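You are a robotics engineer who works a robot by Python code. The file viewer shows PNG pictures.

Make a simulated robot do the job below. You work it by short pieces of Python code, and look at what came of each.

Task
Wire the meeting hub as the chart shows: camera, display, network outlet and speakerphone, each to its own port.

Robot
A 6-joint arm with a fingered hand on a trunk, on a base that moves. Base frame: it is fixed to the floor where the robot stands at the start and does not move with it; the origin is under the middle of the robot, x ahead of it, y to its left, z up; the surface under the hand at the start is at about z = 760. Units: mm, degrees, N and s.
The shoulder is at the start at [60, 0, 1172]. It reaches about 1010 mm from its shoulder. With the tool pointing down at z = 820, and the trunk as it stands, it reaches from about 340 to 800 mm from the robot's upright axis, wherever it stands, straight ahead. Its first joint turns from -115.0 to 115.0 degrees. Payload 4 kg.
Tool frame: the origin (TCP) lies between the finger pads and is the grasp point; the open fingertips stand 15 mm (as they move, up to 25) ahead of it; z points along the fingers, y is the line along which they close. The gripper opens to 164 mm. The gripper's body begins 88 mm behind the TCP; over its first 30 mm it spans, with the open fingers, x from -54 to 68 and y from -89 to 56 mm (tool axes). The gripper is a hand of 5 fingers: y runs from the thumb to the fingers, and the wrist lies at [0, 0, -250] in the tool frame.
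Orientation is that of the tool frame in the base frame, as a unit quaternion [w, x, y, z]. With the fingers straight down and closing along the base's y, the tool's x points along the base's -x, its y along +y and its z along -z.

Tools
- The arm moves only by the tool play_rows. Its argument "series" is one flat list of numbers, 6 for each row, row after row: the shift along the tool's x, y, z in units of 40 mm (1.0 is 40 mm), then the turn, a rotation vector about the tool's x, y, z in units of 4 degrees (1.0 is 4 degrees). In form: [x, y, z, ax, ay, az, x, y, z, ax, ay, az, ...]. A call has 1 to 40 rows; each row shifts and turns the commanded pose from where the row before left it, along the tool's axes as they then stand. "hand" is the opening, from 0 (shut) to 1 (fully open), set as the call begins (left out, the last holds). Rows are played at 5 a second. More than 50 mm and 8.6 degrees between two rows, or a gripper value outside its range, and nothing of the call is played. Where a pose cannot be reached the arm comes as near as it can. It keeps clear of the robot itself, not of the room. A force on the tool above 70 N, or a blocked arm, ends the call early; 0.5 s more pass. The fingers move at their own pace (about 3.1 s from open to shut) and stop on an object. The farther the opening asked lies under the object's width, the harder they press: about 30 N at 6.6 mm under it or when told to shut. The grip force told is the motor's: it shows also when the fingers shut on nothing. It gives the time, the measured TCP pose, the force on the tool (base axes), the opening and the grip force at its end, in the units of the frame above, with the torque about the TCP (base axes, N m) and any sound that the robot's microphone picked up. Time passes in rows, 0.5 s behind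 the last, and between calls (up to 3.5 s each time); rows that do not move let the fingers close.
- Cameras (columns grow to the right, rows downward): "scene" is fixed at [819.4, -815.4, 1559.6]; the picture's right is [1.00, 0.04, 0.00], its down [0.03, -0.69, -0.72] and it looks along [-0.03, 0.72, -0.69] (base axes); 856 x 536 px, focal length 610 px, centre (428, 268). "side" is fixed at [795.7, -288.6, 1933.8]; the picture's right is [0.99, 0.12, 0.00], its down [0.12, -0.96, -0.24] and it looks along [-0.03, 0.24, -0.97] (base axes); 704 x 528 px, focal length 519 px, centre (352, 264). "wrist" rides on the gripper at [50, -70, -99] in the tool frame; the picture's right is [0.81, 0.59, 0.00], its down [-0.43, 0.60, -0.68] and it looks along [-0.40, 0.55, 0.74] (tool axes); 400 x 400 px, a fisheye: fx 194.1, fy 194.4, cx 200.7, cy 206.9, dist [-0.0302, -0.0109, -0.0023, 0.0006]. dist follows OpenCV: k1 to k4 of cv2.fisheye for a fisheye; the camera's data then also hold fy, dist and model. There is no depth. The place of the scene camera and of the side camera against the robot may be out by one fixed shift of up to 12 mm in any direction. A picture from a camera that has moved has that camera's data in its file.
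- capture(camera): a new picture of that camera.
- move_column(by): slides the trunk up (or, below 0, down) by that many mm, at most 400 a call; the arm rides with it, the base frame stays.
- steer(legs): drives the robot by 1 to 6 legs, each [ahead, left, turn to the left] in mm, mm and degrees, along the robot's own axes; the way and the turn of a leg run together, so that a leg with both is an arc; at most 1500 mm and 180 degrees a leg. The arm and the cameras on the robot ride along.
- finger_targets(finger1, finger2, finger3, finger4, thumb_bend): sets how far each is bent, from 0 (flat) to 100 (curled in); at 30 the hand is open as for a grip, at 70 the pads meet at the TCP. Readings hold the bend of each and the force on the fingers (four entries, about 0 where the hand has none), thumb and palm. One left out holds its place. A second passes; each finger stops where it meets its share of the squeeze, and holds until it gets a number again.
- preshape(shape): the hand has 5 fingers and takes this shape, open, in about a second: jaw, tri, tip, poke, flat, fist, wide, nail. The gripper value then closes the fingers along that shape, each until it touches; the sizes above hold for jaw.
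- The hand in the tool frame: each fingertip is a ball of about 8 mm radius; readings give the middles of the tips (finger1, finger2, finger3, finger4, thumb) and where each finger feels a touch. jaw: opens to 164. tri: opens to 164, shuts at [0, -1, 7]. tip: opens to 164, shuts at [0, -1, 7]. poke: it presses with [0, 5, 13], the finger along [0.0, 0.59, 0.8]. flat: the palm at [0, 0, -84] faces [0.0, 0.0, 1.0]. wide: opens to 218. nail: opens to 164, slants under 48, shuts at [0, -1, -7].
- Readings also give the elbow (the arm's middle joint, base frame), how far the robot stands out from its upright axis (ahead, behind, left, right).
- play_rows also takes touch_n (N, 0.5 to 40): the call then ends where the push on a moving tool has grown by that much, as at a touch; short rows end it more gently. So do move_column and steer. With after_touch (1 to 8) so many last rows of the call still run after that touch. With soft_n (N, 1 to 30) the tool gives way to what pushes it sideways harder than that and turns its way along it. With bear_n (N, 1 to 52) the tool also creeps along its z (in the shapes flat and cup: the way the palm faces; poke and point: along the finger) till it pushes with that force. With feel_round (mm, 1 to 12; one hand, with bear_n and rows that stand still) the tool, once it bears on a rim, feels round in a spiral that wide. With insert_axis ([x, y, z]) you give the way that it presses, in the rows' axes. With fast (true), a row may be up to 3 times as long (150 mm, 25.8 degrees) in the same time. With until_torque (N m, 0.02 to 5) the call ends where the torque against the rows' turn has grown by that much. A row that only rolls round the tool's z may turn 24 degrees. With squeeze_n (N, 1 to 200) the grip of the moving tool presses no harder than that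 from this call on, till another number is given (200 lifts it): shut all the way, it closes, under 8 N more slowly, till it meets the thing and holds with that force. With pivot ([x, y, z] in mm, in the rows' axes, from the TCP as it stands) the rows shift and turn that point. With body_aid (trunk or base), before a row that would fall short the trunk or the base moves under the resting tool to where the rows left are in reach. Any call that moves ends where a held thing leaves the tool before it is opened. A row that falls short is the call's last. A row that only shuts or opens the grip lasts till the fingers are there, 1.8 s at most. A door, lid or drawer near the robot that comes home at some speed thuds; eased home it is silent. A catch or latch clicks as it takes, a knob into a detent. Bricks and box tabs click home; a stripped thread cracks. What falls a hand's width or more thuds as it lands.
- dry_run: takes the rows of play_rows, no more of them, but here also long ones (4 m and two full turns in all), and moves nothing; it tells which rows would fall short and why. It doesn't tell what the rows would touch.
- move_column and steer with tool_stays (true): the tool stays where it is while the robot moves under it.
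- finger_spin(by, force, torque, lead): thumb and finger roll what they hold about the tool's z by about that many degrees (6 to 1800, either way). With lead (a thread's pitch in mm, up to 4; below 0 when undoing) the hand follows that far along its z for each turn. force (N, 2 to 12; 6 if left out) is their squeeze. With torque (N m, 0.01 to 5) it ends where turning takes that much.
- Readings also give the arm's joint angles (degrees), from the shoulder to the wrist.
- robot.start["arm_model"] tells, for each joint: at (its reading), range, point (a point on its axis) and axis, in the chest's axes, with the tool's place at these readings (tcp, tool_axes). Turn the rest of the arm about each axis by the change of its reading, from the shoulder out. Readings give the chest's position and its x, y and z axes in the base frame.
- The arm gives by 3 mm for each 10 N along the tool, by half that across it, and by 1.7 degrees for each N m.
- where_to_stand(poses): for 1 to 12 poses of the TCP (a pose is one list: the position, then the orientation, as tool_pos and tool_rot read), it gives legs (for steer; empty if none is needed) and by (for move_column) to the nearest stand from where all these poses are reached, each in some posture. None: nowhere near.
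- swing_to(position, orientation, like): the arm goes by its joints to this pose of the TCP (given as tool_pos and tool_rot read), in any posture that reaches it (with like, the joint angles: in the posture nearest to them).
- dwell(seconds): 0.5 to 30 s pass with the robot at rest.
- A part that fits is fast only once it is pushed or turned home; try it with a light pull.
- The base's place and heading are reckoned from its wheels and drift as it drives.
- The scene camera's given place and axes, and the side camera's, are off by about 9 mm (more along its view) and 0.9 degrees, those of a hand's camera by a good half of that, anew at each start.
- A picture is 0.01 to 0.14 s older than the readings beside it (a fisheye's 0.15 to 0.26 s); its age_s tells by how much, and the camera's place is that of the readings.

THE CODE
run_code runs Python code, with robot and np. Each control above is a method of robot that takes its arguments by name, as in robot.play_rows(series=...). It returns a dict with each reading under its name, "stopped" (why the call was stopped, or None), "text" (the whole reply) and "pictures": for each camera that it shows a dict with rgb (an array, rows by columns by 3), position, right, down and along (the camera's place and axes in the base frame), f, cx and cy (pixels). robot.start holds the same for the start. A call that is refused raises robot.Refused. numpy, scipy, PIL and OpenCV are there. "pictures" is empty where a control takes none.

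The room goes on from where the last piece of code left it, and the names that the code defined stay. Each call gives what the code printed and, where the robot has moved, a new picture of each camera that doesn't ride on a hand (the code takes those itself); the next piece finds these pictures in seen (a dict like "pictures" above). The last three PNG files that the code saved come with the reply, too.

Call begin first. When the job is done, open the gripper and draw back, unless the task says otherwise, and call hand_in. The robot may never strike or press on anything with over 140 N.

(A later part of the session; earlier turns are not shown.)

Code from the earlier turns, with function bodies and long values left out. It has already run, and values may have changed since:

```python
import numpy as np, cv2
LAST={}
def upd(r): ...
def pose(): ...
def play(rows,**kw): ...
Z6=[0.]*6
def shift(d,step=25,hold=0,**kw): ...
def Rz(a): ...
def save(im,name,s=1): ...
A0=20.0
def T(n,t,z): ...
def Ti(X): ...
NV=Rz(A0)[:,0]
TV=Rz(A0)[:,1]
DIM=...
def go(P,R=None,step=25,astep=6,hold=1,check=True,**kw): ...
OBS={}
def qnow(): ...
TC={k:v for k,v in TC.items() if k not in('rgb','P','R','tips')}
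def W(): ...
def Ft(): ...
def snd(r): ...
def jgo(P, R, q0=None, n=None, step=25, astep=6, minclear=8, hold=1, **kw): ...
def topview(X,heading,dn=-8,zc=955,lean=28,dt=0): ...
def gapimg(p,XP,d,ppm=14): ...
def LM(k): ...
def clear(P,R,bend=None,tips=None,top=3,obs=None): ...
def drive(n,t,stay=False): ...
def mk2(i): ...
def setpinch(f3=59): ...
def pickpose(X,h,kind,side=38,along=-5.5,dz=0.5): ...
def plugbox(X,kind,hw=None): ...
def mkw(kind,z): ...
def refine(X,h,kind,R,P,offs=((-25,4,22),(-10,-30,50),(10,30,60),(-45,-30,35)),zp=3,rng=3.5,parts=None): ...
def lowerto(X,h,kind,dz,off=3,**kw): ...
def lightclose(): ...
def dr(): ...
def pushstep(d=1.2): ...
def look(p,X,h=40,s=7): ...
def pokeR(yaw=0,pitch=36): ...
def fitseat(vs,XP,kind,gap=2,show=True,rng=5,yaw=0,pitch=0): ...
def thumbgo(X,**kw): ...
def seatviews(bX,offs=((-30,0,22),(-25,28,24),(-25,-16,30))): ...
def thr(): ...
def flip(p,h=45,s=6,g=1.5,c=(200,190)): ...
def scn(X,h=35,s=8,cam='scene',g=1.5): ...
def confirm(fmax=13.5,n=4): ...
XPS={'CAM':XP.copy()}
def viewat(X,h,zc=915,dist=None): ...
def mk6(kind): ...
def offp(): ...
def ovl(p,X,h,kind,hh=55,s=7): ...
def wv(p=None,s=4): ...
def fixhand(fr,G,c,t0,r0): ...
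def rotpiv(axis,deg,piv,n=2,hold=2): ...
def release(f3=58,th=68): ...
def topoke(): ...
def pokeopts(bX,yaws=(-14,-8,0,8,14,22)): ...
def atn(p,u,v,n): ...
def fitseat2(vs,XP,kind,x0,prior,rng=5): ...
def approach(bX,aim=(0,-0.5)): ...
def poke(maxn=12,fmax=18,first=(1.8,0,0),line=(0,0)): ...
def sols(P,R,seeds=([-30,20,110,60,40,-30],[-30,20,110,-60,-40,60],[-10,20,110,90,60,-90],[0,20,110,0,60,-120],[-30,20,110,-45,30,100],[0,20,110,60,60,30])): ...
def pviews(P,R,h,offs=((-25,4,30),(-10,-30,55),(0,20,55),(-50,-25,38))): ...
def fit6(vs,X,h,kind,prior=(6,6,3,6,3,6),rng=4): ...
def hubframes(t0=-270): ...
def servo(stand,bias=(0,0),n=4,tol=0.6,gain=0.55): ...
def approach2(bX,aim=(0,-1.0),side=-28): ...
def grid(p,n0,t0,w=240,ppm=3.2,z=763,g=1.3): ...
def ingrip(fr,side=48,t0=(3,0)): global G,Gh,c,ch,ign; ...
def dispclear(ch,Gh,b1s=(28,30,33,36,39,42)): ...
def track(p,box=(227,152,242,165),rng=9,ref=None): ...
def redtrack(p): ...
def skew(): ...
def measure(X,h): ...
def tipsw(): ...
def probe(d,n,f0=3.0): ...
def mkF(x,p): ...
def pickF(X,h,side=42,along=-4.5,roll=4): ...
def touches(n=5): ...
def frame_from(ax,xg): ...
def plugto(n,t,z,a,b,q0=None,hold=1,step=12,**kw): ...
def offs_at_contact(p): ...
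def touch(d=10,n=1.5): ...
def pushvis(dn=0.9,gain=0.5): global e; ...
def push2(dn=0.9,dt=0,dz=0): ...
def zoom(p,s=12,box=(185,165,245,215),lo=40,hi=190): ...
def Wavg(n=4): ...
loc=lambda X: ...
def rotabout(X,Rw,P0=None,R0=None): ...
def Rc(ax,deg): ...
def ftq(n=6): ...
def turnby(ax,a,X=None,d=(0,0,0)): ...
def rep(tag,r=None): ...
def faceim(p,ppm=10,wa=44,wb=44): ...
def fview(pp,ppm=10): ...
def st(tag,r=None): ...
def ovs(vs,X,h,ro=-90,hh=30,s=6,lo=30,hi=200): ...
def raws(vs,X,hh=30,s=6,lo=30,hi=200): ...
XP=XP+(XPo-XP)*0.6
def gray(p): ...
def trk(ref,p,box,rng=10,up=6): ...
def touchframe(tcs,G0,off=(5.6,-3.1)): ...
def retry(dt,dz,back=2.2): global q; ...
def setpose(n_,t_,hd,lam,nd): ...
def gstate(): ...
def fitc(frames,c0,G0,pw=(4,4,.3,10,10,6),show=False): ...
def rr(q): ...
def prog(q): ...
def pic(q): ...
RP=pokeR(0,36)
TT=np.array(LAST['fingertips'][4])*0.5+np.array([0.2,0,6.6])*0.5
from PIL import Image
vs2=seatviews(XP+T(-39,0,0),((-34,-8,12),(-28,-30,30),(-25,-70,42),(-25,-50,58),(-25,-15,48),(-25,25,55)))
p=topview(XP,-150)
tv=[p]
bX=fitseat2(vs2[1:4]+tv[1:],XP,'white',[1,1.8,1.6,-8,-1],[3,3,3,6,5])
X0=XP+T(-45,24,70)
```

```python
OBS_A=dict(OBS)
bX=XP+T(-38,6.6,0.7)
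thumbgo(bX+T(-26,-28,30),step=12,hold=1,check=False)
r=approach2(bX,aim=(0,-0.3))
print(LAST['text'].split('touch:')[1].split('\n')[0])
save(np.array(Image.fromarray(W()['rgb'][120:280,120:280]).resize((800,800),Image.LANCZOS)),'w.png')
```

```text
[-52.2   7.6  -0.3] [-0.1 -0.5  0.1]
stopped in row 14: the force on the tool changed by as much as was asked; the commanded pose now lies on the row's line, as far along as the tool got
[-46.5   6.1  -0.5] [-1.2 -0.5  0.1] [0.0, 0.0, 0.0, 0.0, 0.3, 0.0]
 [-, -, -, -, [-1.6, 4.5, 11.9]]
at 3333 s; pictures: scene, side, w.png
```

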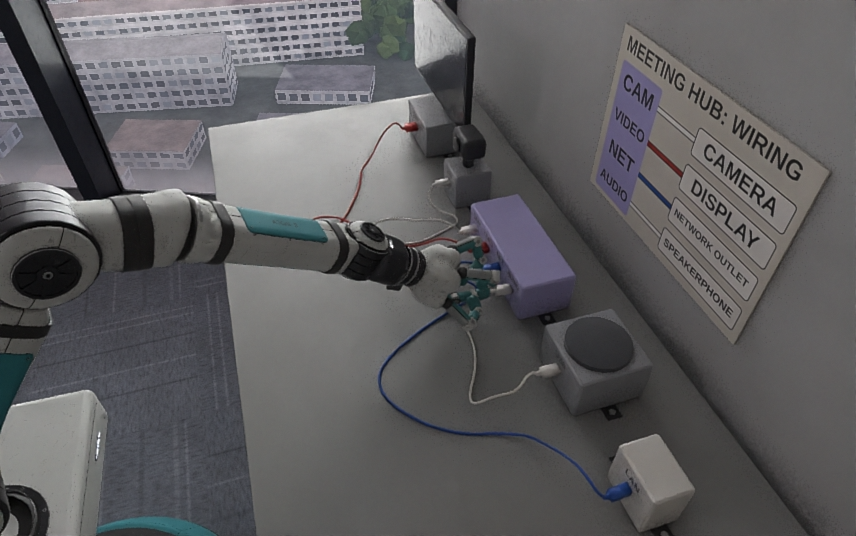

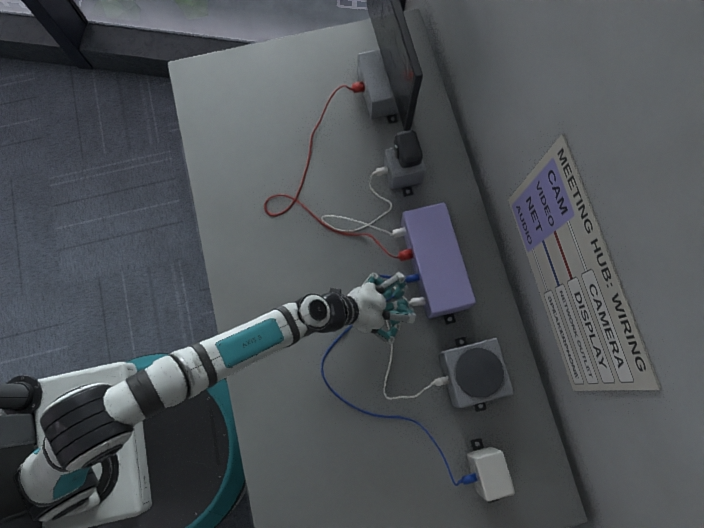

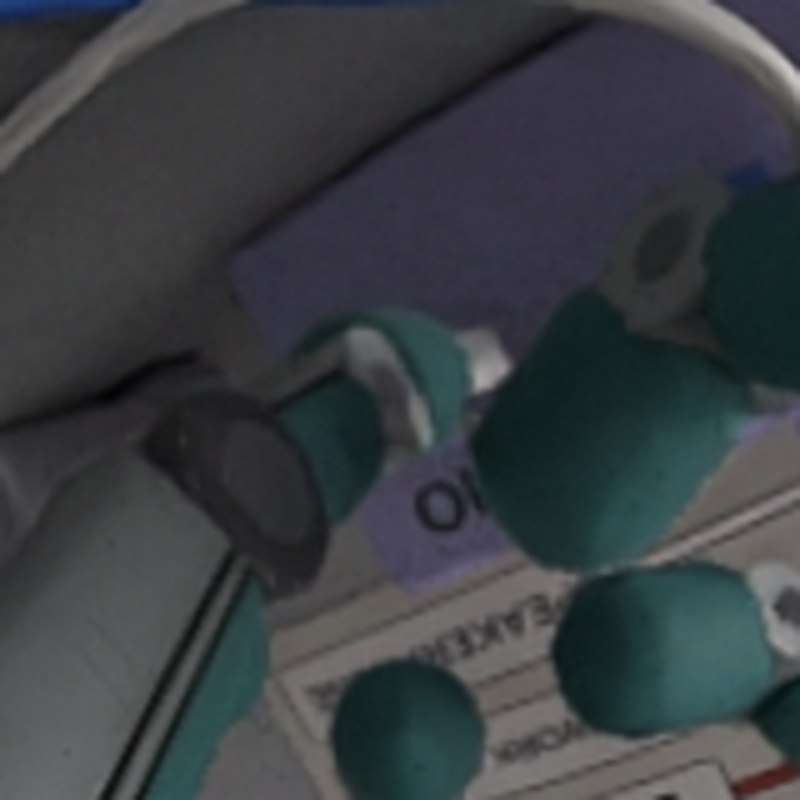

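```python
def tdir():
    t=LAST['touch'][4]
    if t is None or isinstance(t,str): return None
    P,R=pose(); d=R@(np.array(t,float)-np.array(LAST['fingertips'][4])); return (Rz(A0).T@d).round(1)
def stp(d,hold=3):
    r=shift(T(*d),step=.7,hold=hold); F=Ft()
    try: td=tdir()
    except Exception as e: td=LAST['touch']
    print(d,thr(),'F',F.round(1),LAST['finger forces'][4],td,snd(r),r['stopped']); return r,F
print(LAST['touch'])
for d in [(1.3,0,0.2),(0.6,-0.8,0),(0.4,-1.2,0),(0.4,-1.2,0)]:
    r,F=stp(d)
    if snd(r) or F[0]<-10: break
```

```text
[None, None, None, None, [-1.6, 4.5, 11.9]]
(1.3, 0, 0.2) [-45.6   6.4   0.7] F [-3.8 -0.3 -0.1] 1.3 [ 7.6 -1.  -1. ] [] None
(0.6, -0.8, 0) [-43.3   7.1  -0. ] F [-5.2  0.   0.5] 3.0 [ 6.4 -1.1  0.9] [] None
(0.4, -1.2, 0) [-44.9   5.5   2.6] F [-6.5  0.7  0.4] 4.6 [ 7.  -0.9  0.3] [] None
(0.4, -1.2, 0) [-43.6   4.5   2.2] F [-7.   0.9  0.6] 3.8 [ 6.2 -0.1 -0.3] [] None
at 3339 s; pictures: scene, side
```

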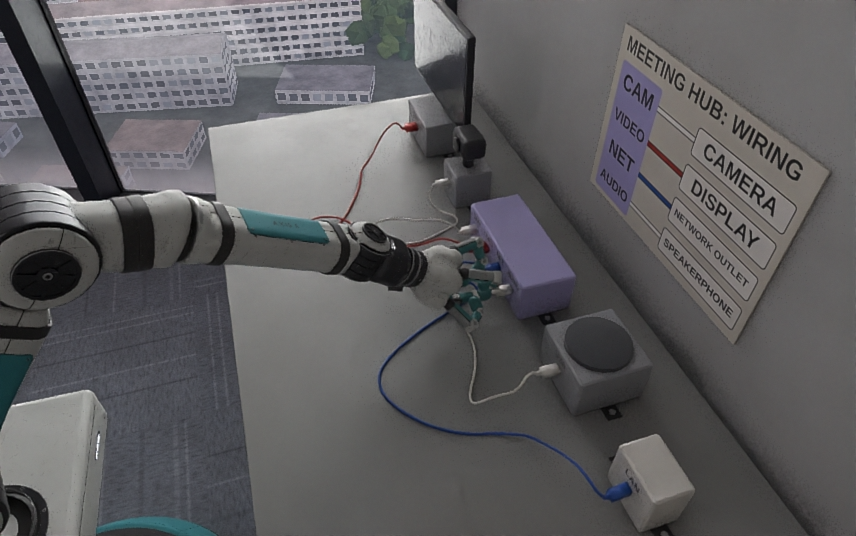

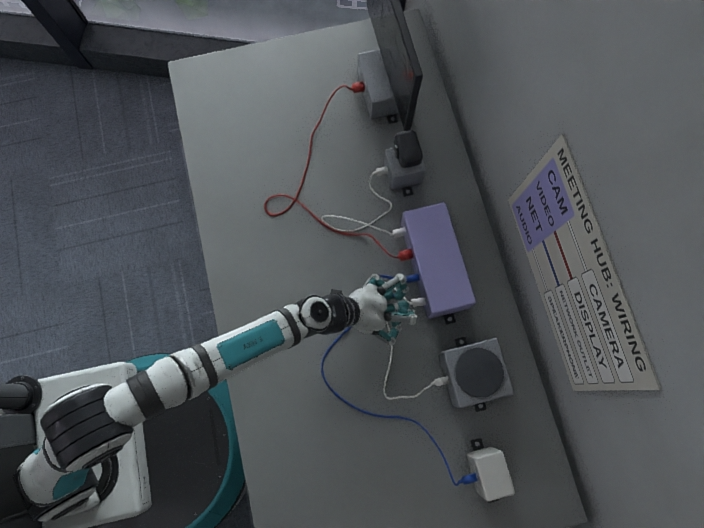

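```python
for d in [(0.3,-1.2,-0.6),(0.3,-1.2,-0.5),(0.4,-0.8,0)]:
    r,F=stp(d)
    if snd(r) or F[0]<-12: break
```

```text
(0.3, -1.2, -0.6) [-43.2   3.7  -0. ] F [-7.3  0.7  0.6] 3.9 [ 5.1 -0.3 -0.6] [] None
(0.3, -1.2, -0.5) [-42.9   0.9  -0.1] F [-6.7  0.2  0.1] 3.8 [5.8 0.4 0.1] [] None
(0.4, -0.8, 0) [-43.1   0.4   0.8] F [-8.6  0.2  0.3] 5.6 [ 6.7 -0.7 -0.3] ['heard: snap'] None
at 3342 s; pictures: scene, side
```

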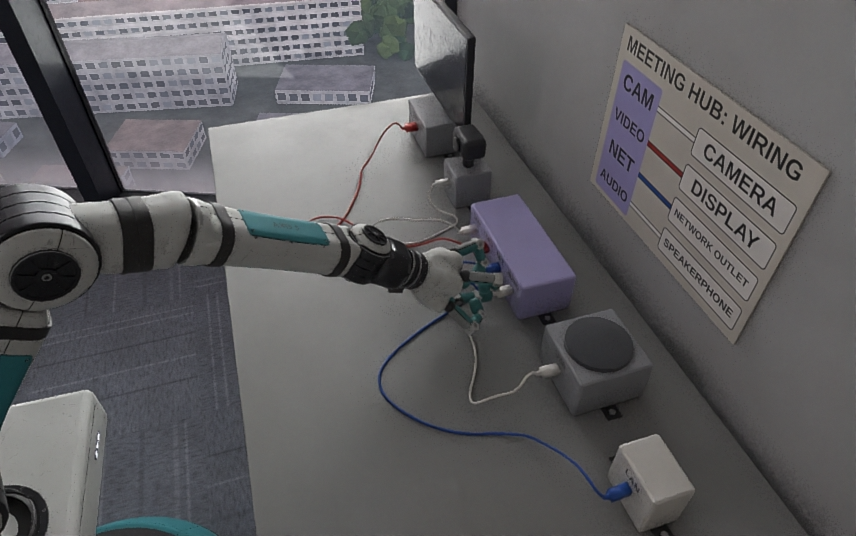

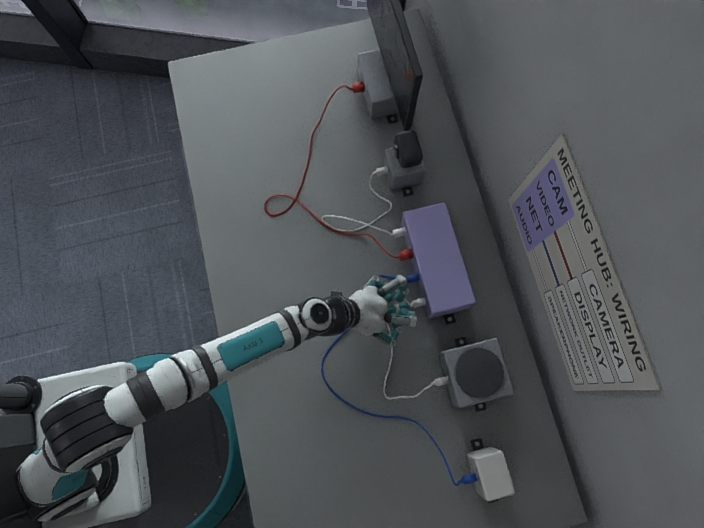

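```python
for d in [(0.9,0,0),(0.9,0,0)]:
    r,F=stp(d)
    if F[0]<-12.5: break
r=shift(T(-20,-3,0),step=3,hold=1); print(snd(r),r['stopped'],Ft().round(1))
r=shift(T(-5,-25,10),step=6,hold=1); print(snd(r),Ft().round(1))
r=shift(T(0,0,45),step=8,hold=1); print(snd(r),Ft().round(1))
r=shift(T(-5,25,45),step=12,hold=1); print(snd(r),Ft().round(1))
OBS['AUDIOplug']=(812,853,-397,-377,795,815)
p=topview(XP,-150,dn=-30,dt=-22)
P,R=pose(); d=T(10,22,0); print(clear(P+d,R,top=1))
r=shift(d,step=10,hold=4); p2=W()
save(np.hstack([gapimg(q,XP,DIM['white'],ppm=10) for q in (p,p2)]),'g.png')
save(np.array(Image.fromarray(p['rgb']).resize((1000,1000),Image.LANCZOS)),'w.png')
```

```text
(0.9, 0, 0) [-41.6  -0.2   0.4] F [-8.7  0.2 -0.3] 6.0 [ 5.3  0.3 -0.3] [] None
(0.9, 0, 0) [-40.9   0.4   0.5] F [-9.4  0.1  0.4] 7.0 [ 6.3 -0.2 -0.4] [] None
[] None [-0.3 -1.1  0.1]
[] [-0.4  0.   0.5]
[] [-0.3 -0.3  0.1]
[] [ 0.4 -0.  -0.8]
[('AUDIOplug', 'f5tip', 26.1), ('AUDIOplug', 'f4mid', 37.8)]
[('AUDIOplug', 'f5tip', 8.2)]
at 3360 s; pictures: scene, side, g.png, w.png
```

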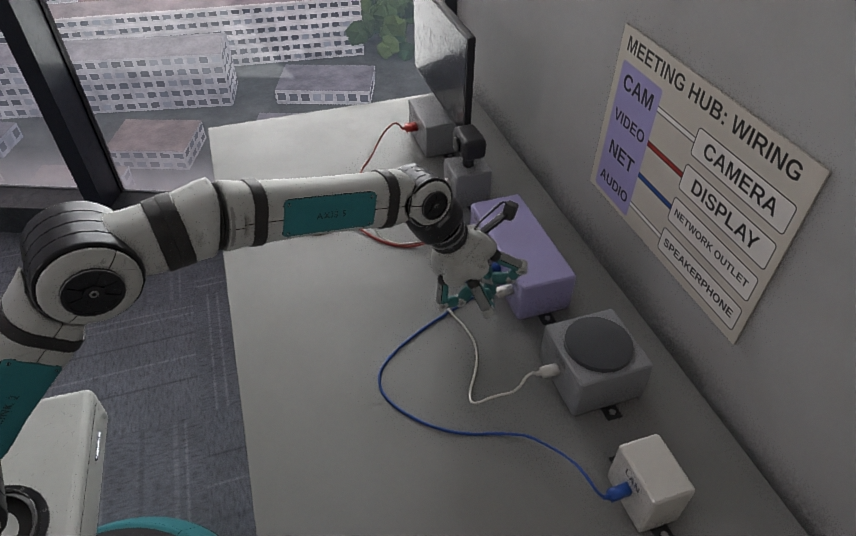

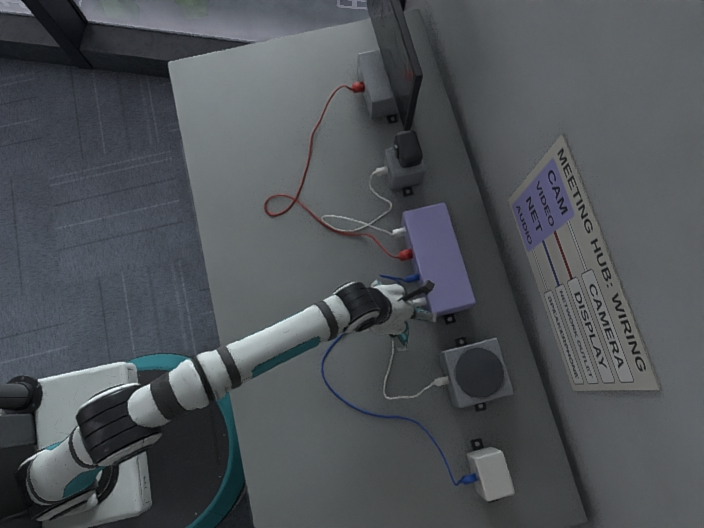

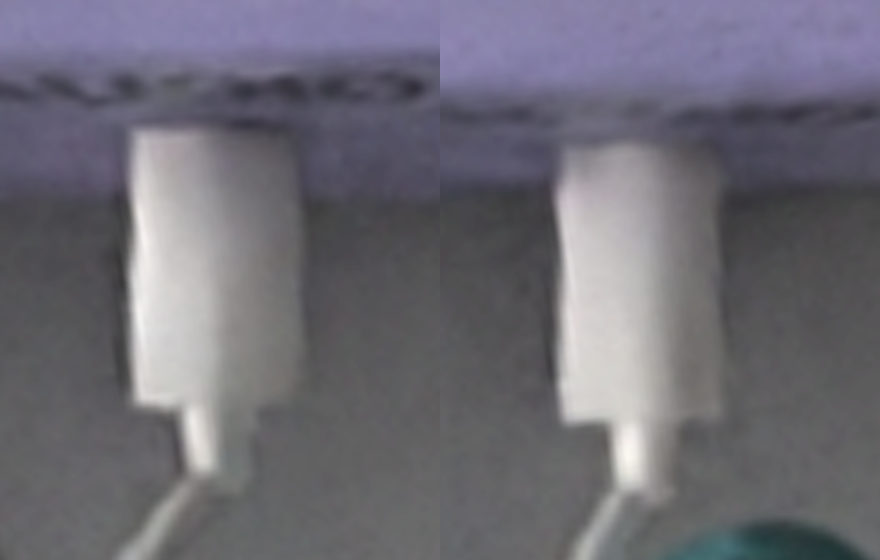

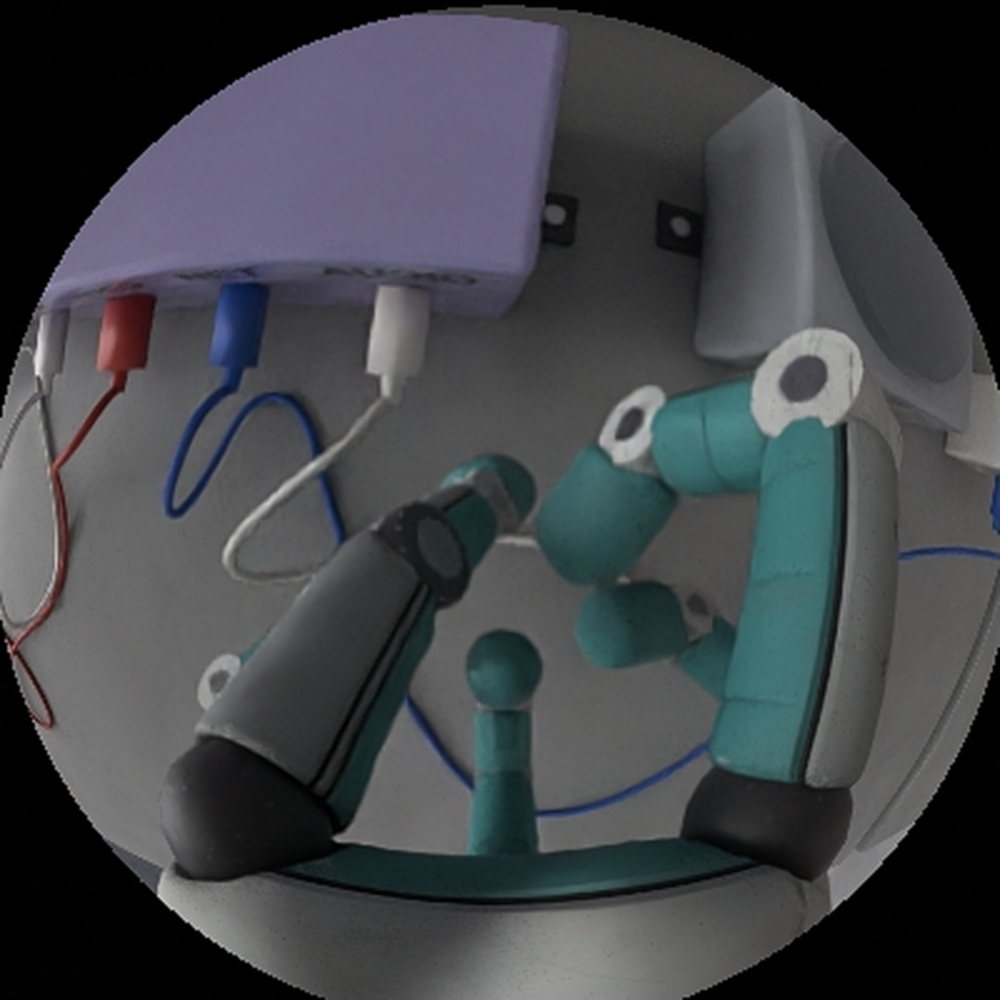

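```python
r=shift(T(-8,0,30),step=10,hold=1)
print({k:Ti(v).round(1) for k,v in XPS.items()})
outs=[]
R=pose()[1]
def lookat(X,zc=985,dn=-28,dt=-12):
    P=np.array([X[0],X[1],zc])+NV*dn+TV*dt-R@TC['position']
    P0=pose()[0]
    cl=min((clear(P0+(P-P0)*f,R,top=1)[0] for f in np.linspace(0,1,9)),key=lambda c:c[2]); print(cl)
    assert cl[2]>12
    go(P,R,hold=4); return W()
PP={'NET':XP+T(0,56,0),'VIDEO':XP+T(0,112,0),'CAM':XP+T(0,168,0),'spk':XP+T(0,-179,0)}
views={}
for k,kind in (('NET','blue'),('VIDEO','red'),('CAM','white'),('spk','white')):
    try:
        views[k]=lookat(PP[k]); outs.append(gapimg(views[k],PP[k],DIM[kind],ppm=9))
    except Exception as e: print(k,'skip',str(e)[:300])
save(np.hstack(outs),'g.png')
save(np.hstack([np.array(Image.fromarray(v['rgb']).resize((500,500),Image.LANCZOS)) for v in views.values()]),'w.png')
```

```text
{'CAM': array([ 851. , -216.4,  804.6]), 'cam': array([851.4, -59.2, 803.6]), 'VIDEO': array([ 851.7, -271.1,  803.4]), 'NET': array([ 851.3, -327.7,  804.2]), 'disp': array([850.7, 171.1, 803.4]), 'AUDIO': array([ 852.2, -379.2,  804.5]), 'spk': array([ 853.2, -555.8,  805. ])}
('AUDIOplug', 'f5tip', 36.6)
('NETplug', 'f5tip', 37.0)
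('VIDEOplug', 'f5tip', 36.8)
('NETplug', 'f5tip', 36.0)
at 3369 s; pictures: scene, side, g.png, w.png
```

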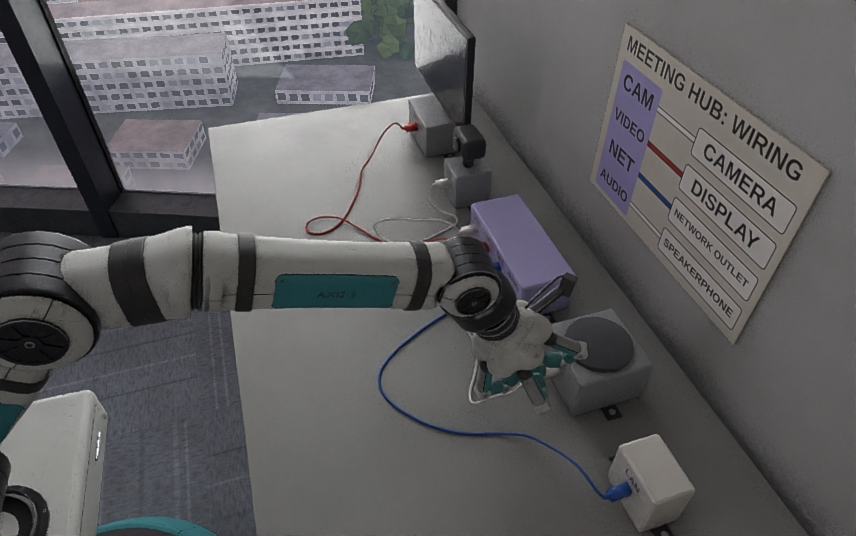

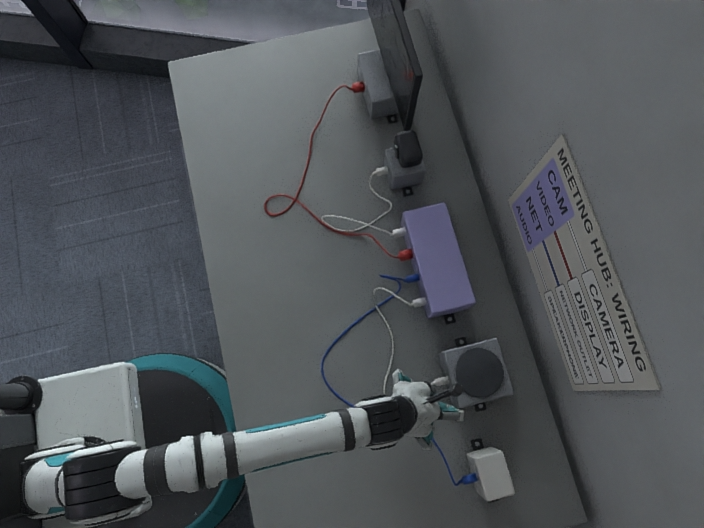

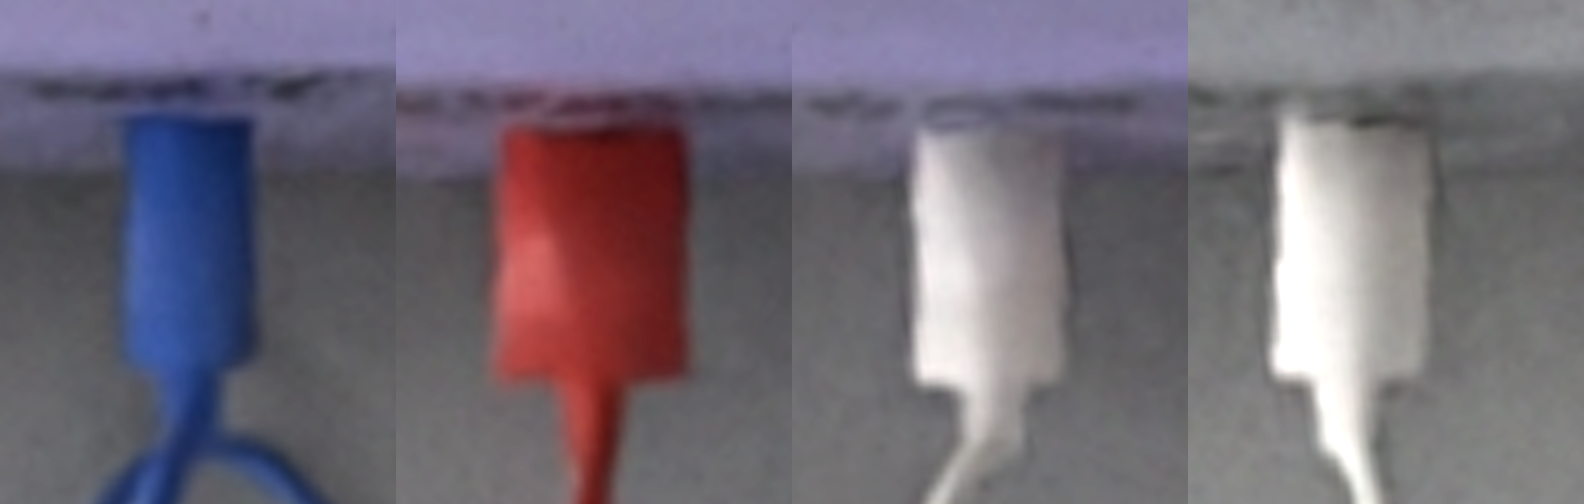

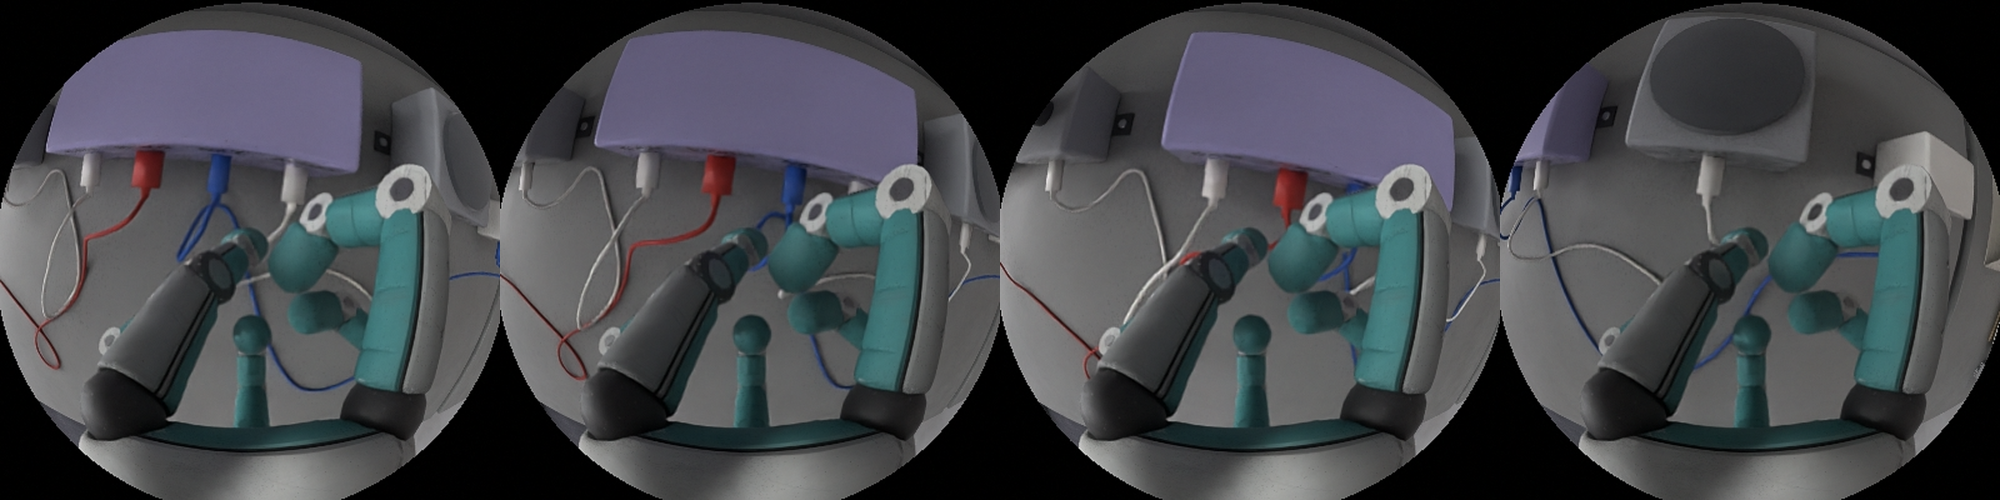

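```python
PP.update({'lan':XP+T(0,-380,0),'cam':XP+T(0,325,0)})
outs=[];vv=[]
for k,kind,kw in (('lan','blue',{}),('cam','white',dict(zc=1000,dn=-75,dt=-40))):
    try:
        v=lookat(PP[k],**kw); vv.append(v); outs.append(gapimg(v,PP[k],DIM[kind],ppm=9))
    except Exception as e: print(k,'skip',str(e)[:300])
if outs:
    save(np.hstack(outs),'g.png')
    save(np.hstack([np.array(Image.fromarray(v['rgb']).resize((700,700),Image.LANCZOS)) for v in vv]),'w.png')
```

```text
('lanplug', 'f5tip', 35.9)
('lanplug', 'f5tip', 39.8)
go: err 37.5 mm 0.7 deg None
at 3379 s; pictures: scene, side, g.png, w.png
```

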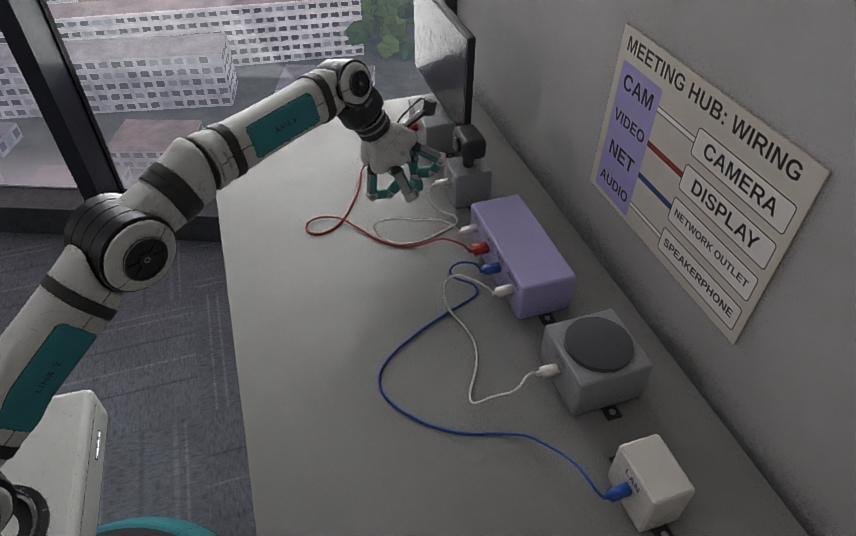

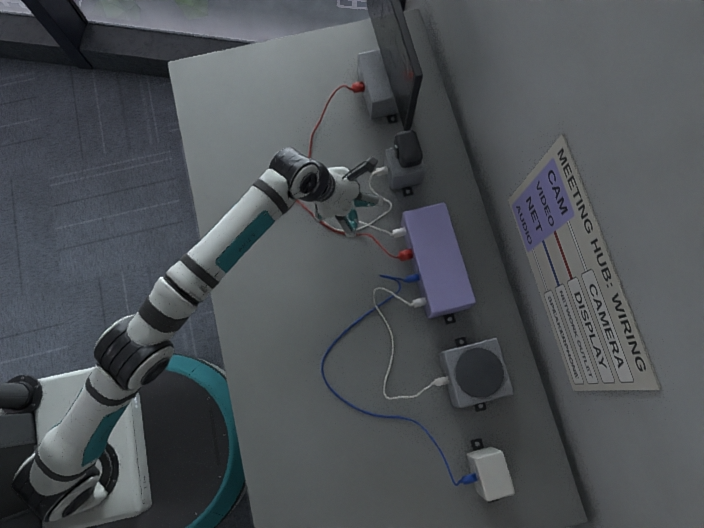

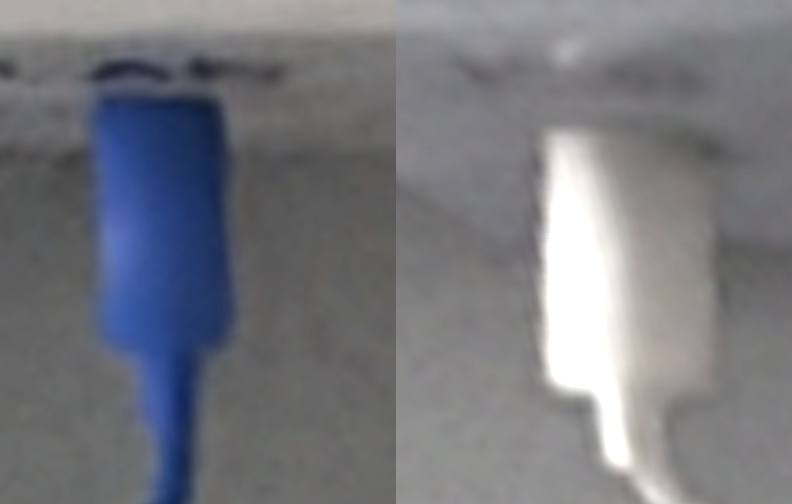

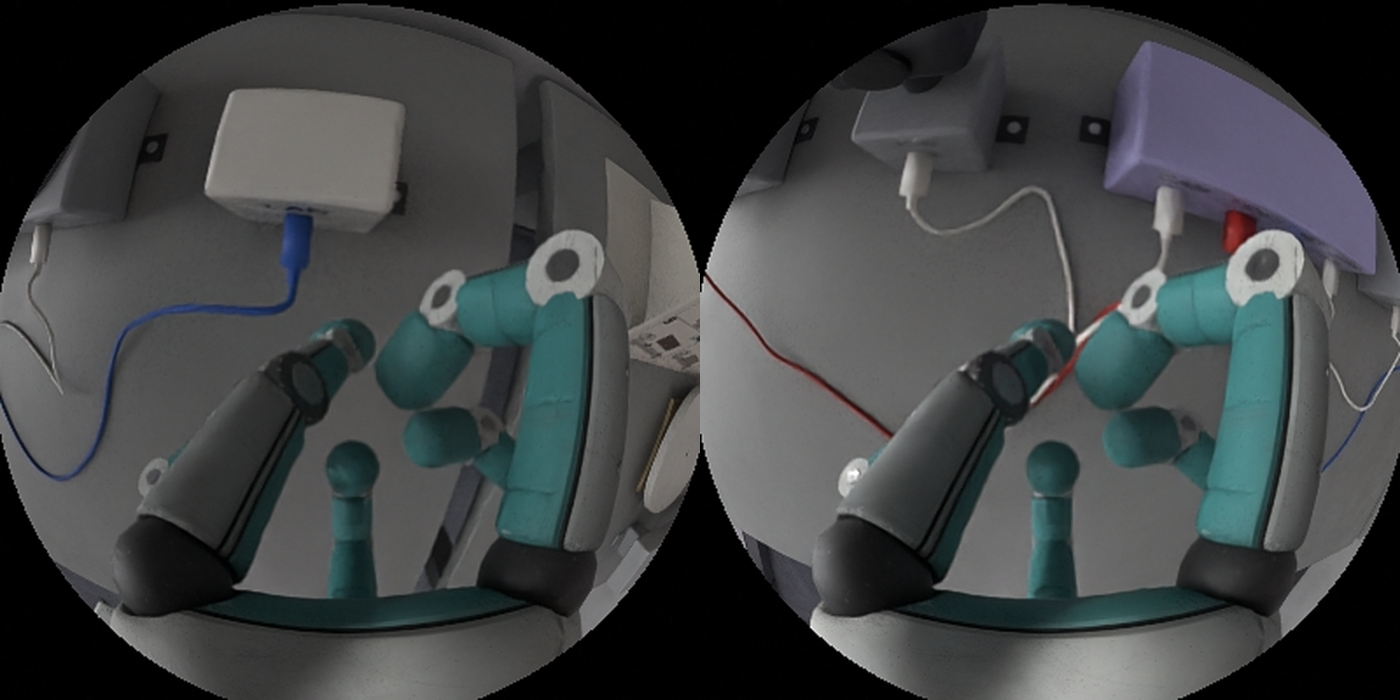

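```python
print(LAST['text'][:400])
r=shift(T(-110,-170,110),step=25,hold=1); print(r['stopped'],snd(r))
r=shift(T(-60,-80,20),step=25,hold=1); print(r['stopped'],snd(r))
print(Ti(pose()[0]),clear(*pose()))
r=upd(robot.preshape(shape='jaw')); r=play([Z6]*10,hand=1.0)
r=upd(robot.dwell(seconds=3)); print(r['text'])
s=robot.capture(camera='side')['pictures']['side']['rgb']; c=robot.capture(camera='scene')['pictures']['scene']['rgb']
save(np.array(Image.fromarray(s[40:510,240:540]).resize((900,1410),Image.LANCZOS)),'side.png')
save(np.array(Image.fromarray(c[90:536,290:840]).resize((1375,1115),Image.LANCZOS)),'scene.png')
```

```text
time_s: 3378.9
tool_pos: [754.2, 128.7, 881.1]
tool_rot: [-0.128, 0.951, -0.199, 0.199]
ft_force: [-0.3, 0.4, 0.0]
wrist_torque: [-0.03, 0.01, -0.01]
grip_width: 0.1
gripper_force: 0.0
shape: poke
bend: [75.0, 75.0, 75.0, 76.0, 84.0]
finger forces: [0.0, 0.1, 0.0, 0.1, 0.1, 0.0]
fingertips: [[24.3, -8.9, -32.4], [15.8, 22.2, -32.1], [-15.8, 22.0, -31.2], [-25.6, -8.1, -32.0], [-0.5, 0.3, 6.4]]
joi
None []
None []
[ 581.43 -396.47 1007.2 ] [('table', 'f5tip', 232.3), ('table', 'f3mid', 241.9), ('table', 'f3tip', 241.9)]
time_s: 3389.3
tool_pos: [684.4, -164.7, 1007.3]
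tool_rot: [-0.128, 0.951, -0.199, 0.199]
ft_force: [0.2, 0.2, -0.6]
mean force: [-0.16, -0.11, -0.03]
wrist_torque: [-0.03, 0.03, 0.02]
grip_width: 163.7
gripper_force: 0.1
shape: jaw
bend: [30.0, 30.0, 30.0, 30.0, 30.0]
finger forces: [0.0, 0.1, 0.1, 0.1, 0.1, 0.1]
fingertips: [[85.4, -28.5, 7.1], [53.4, 72.4, 6.9], [-53.4, 72.1, 7.3], [-85.4, -28.6, 7.5], [0.3, -90.3, 6.8]]
joint angles: [-22.6, -1.1, 0.0, 96.2, -11.0, 59.6, 159.0]
elbow: [275.4, -477.3, 1223.3]
trunk travel left (down, up): [-402.0, 588.0]
robot x, y, heading: [194.5, -522.0, 19.0]
stands out: [669.0, 339.0, 311.0, 319.0]
chest position: [193.6, -518.9, 874.6]
chest axes: [[0.9436, 0.331, -0.0008], [-0.331, 0.9436, -0.0013], [0.0003, 0.0015, 1.0]]
at 3389 s; pictures: scene, side, side.png, scene.png
```

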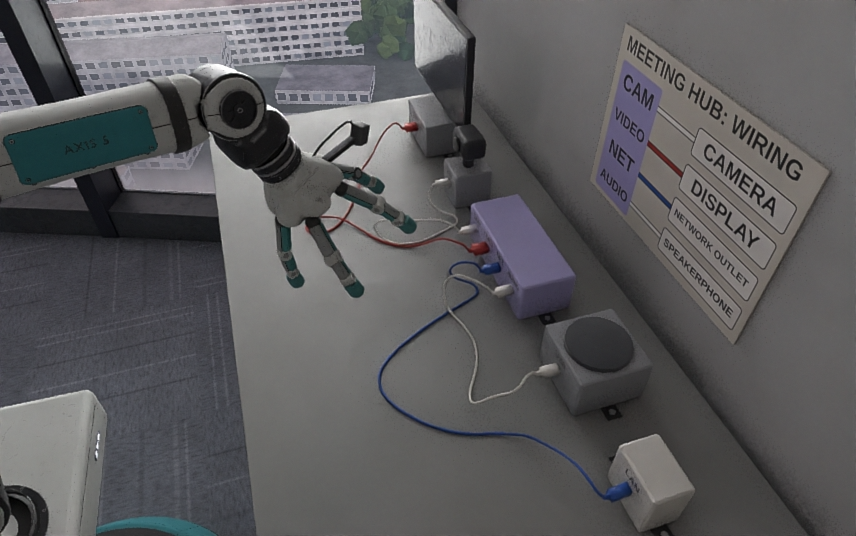

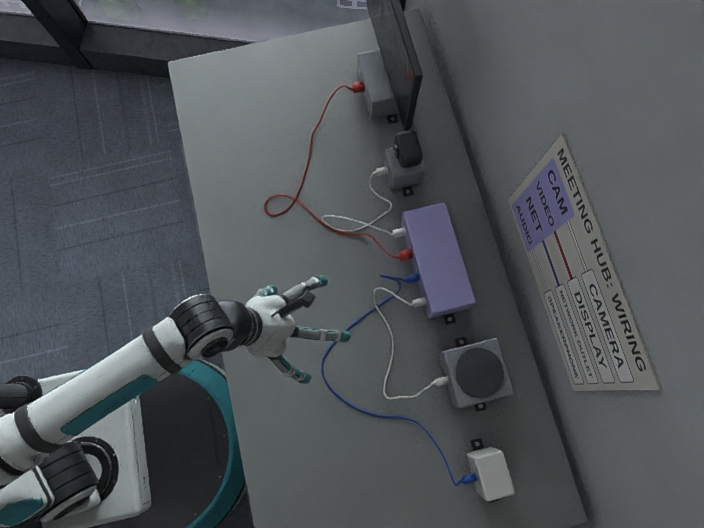

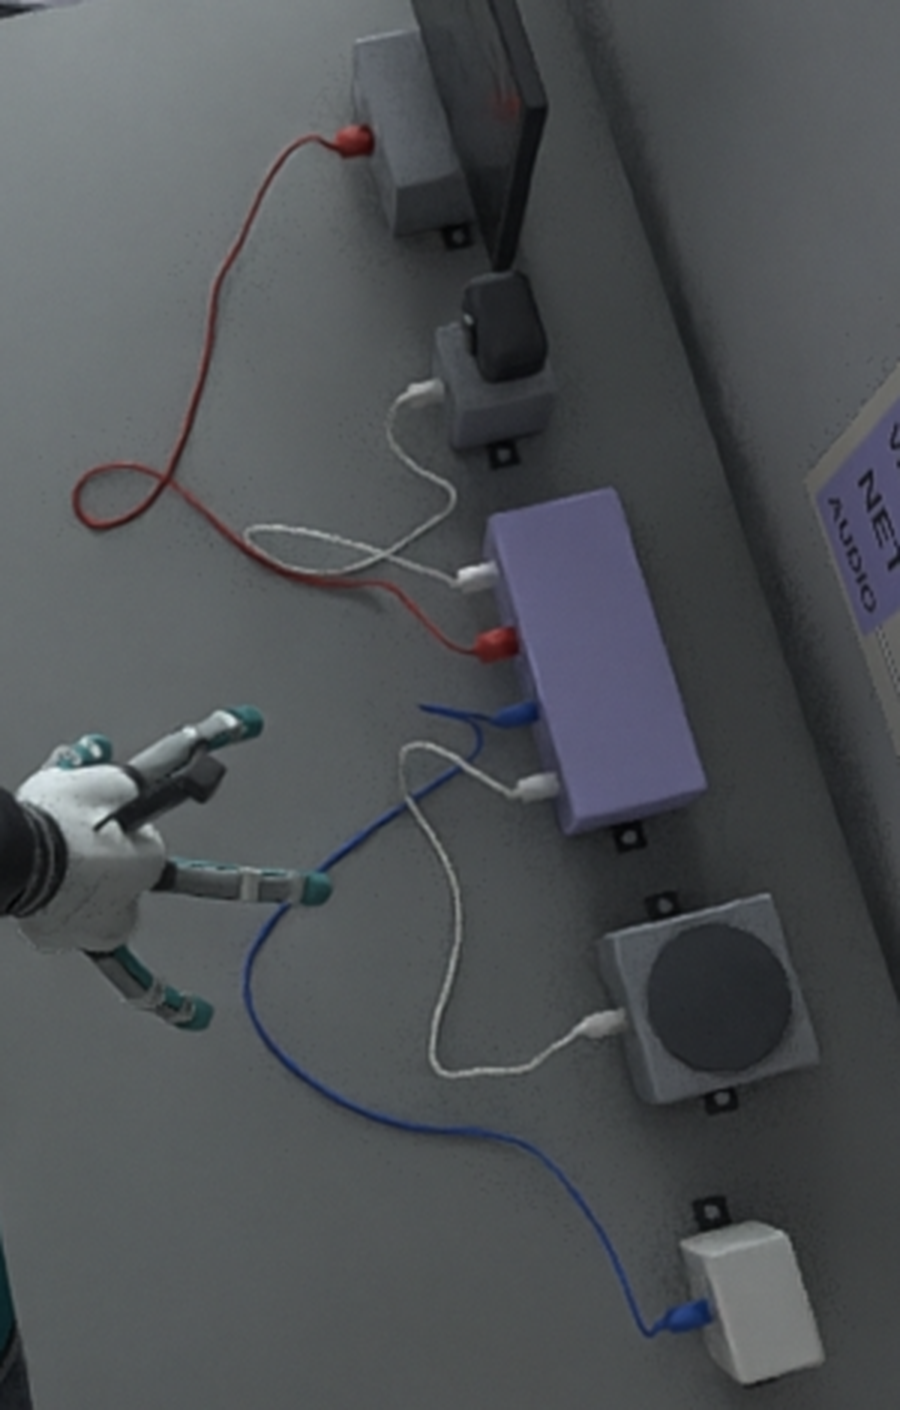

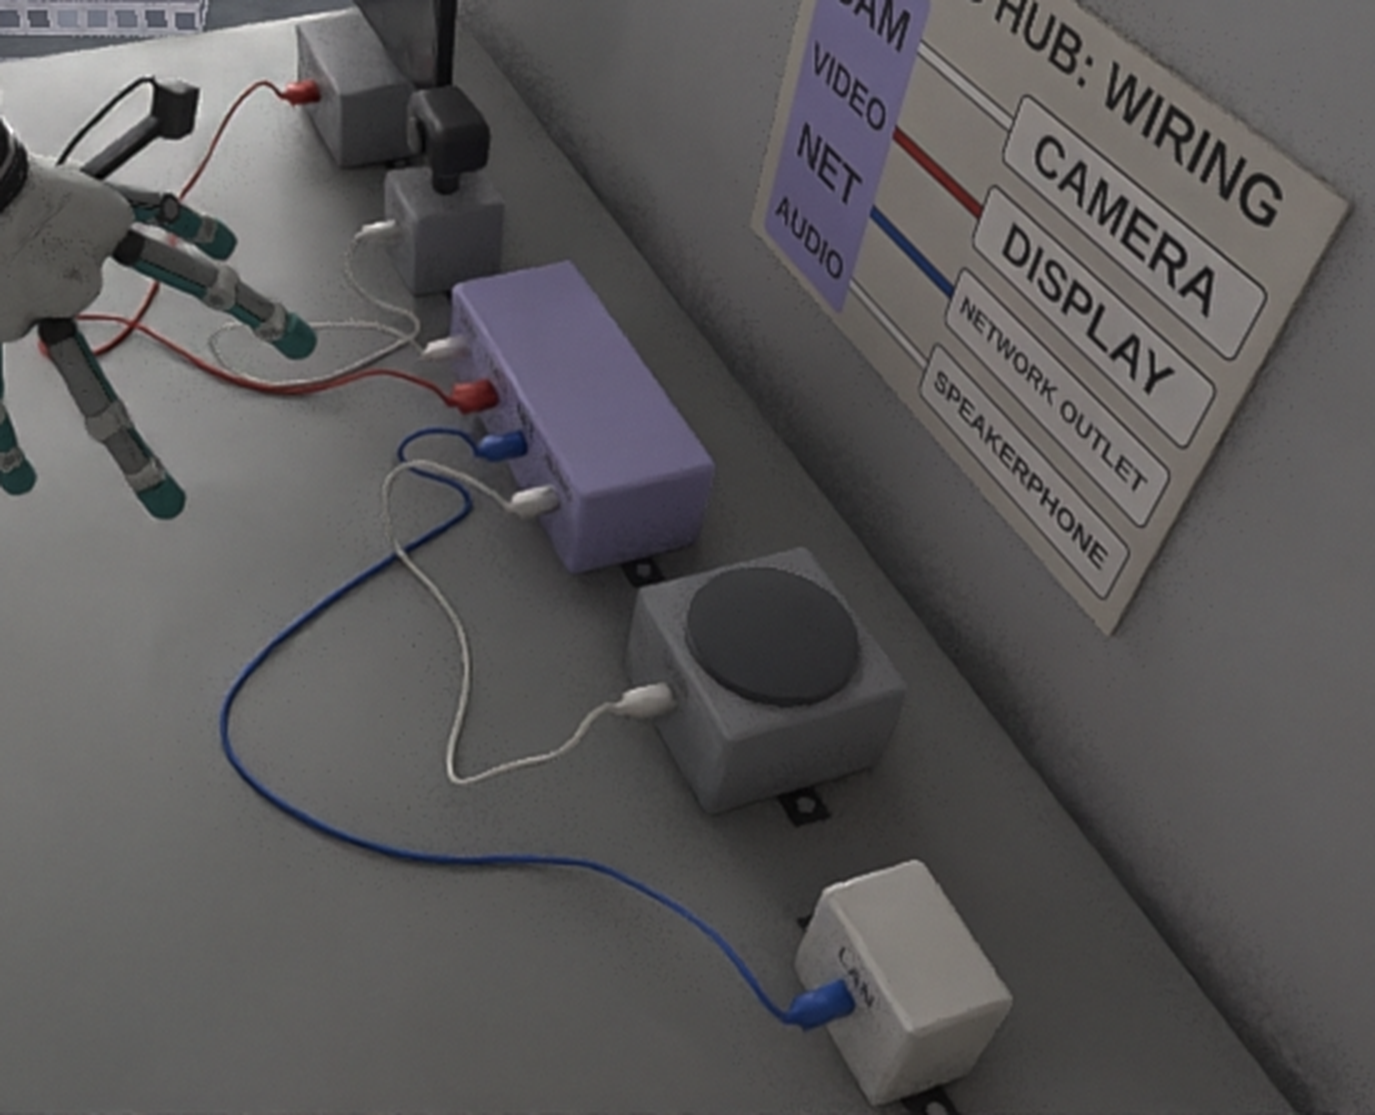

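Request:
hand_in()

```text
Handed in.
```

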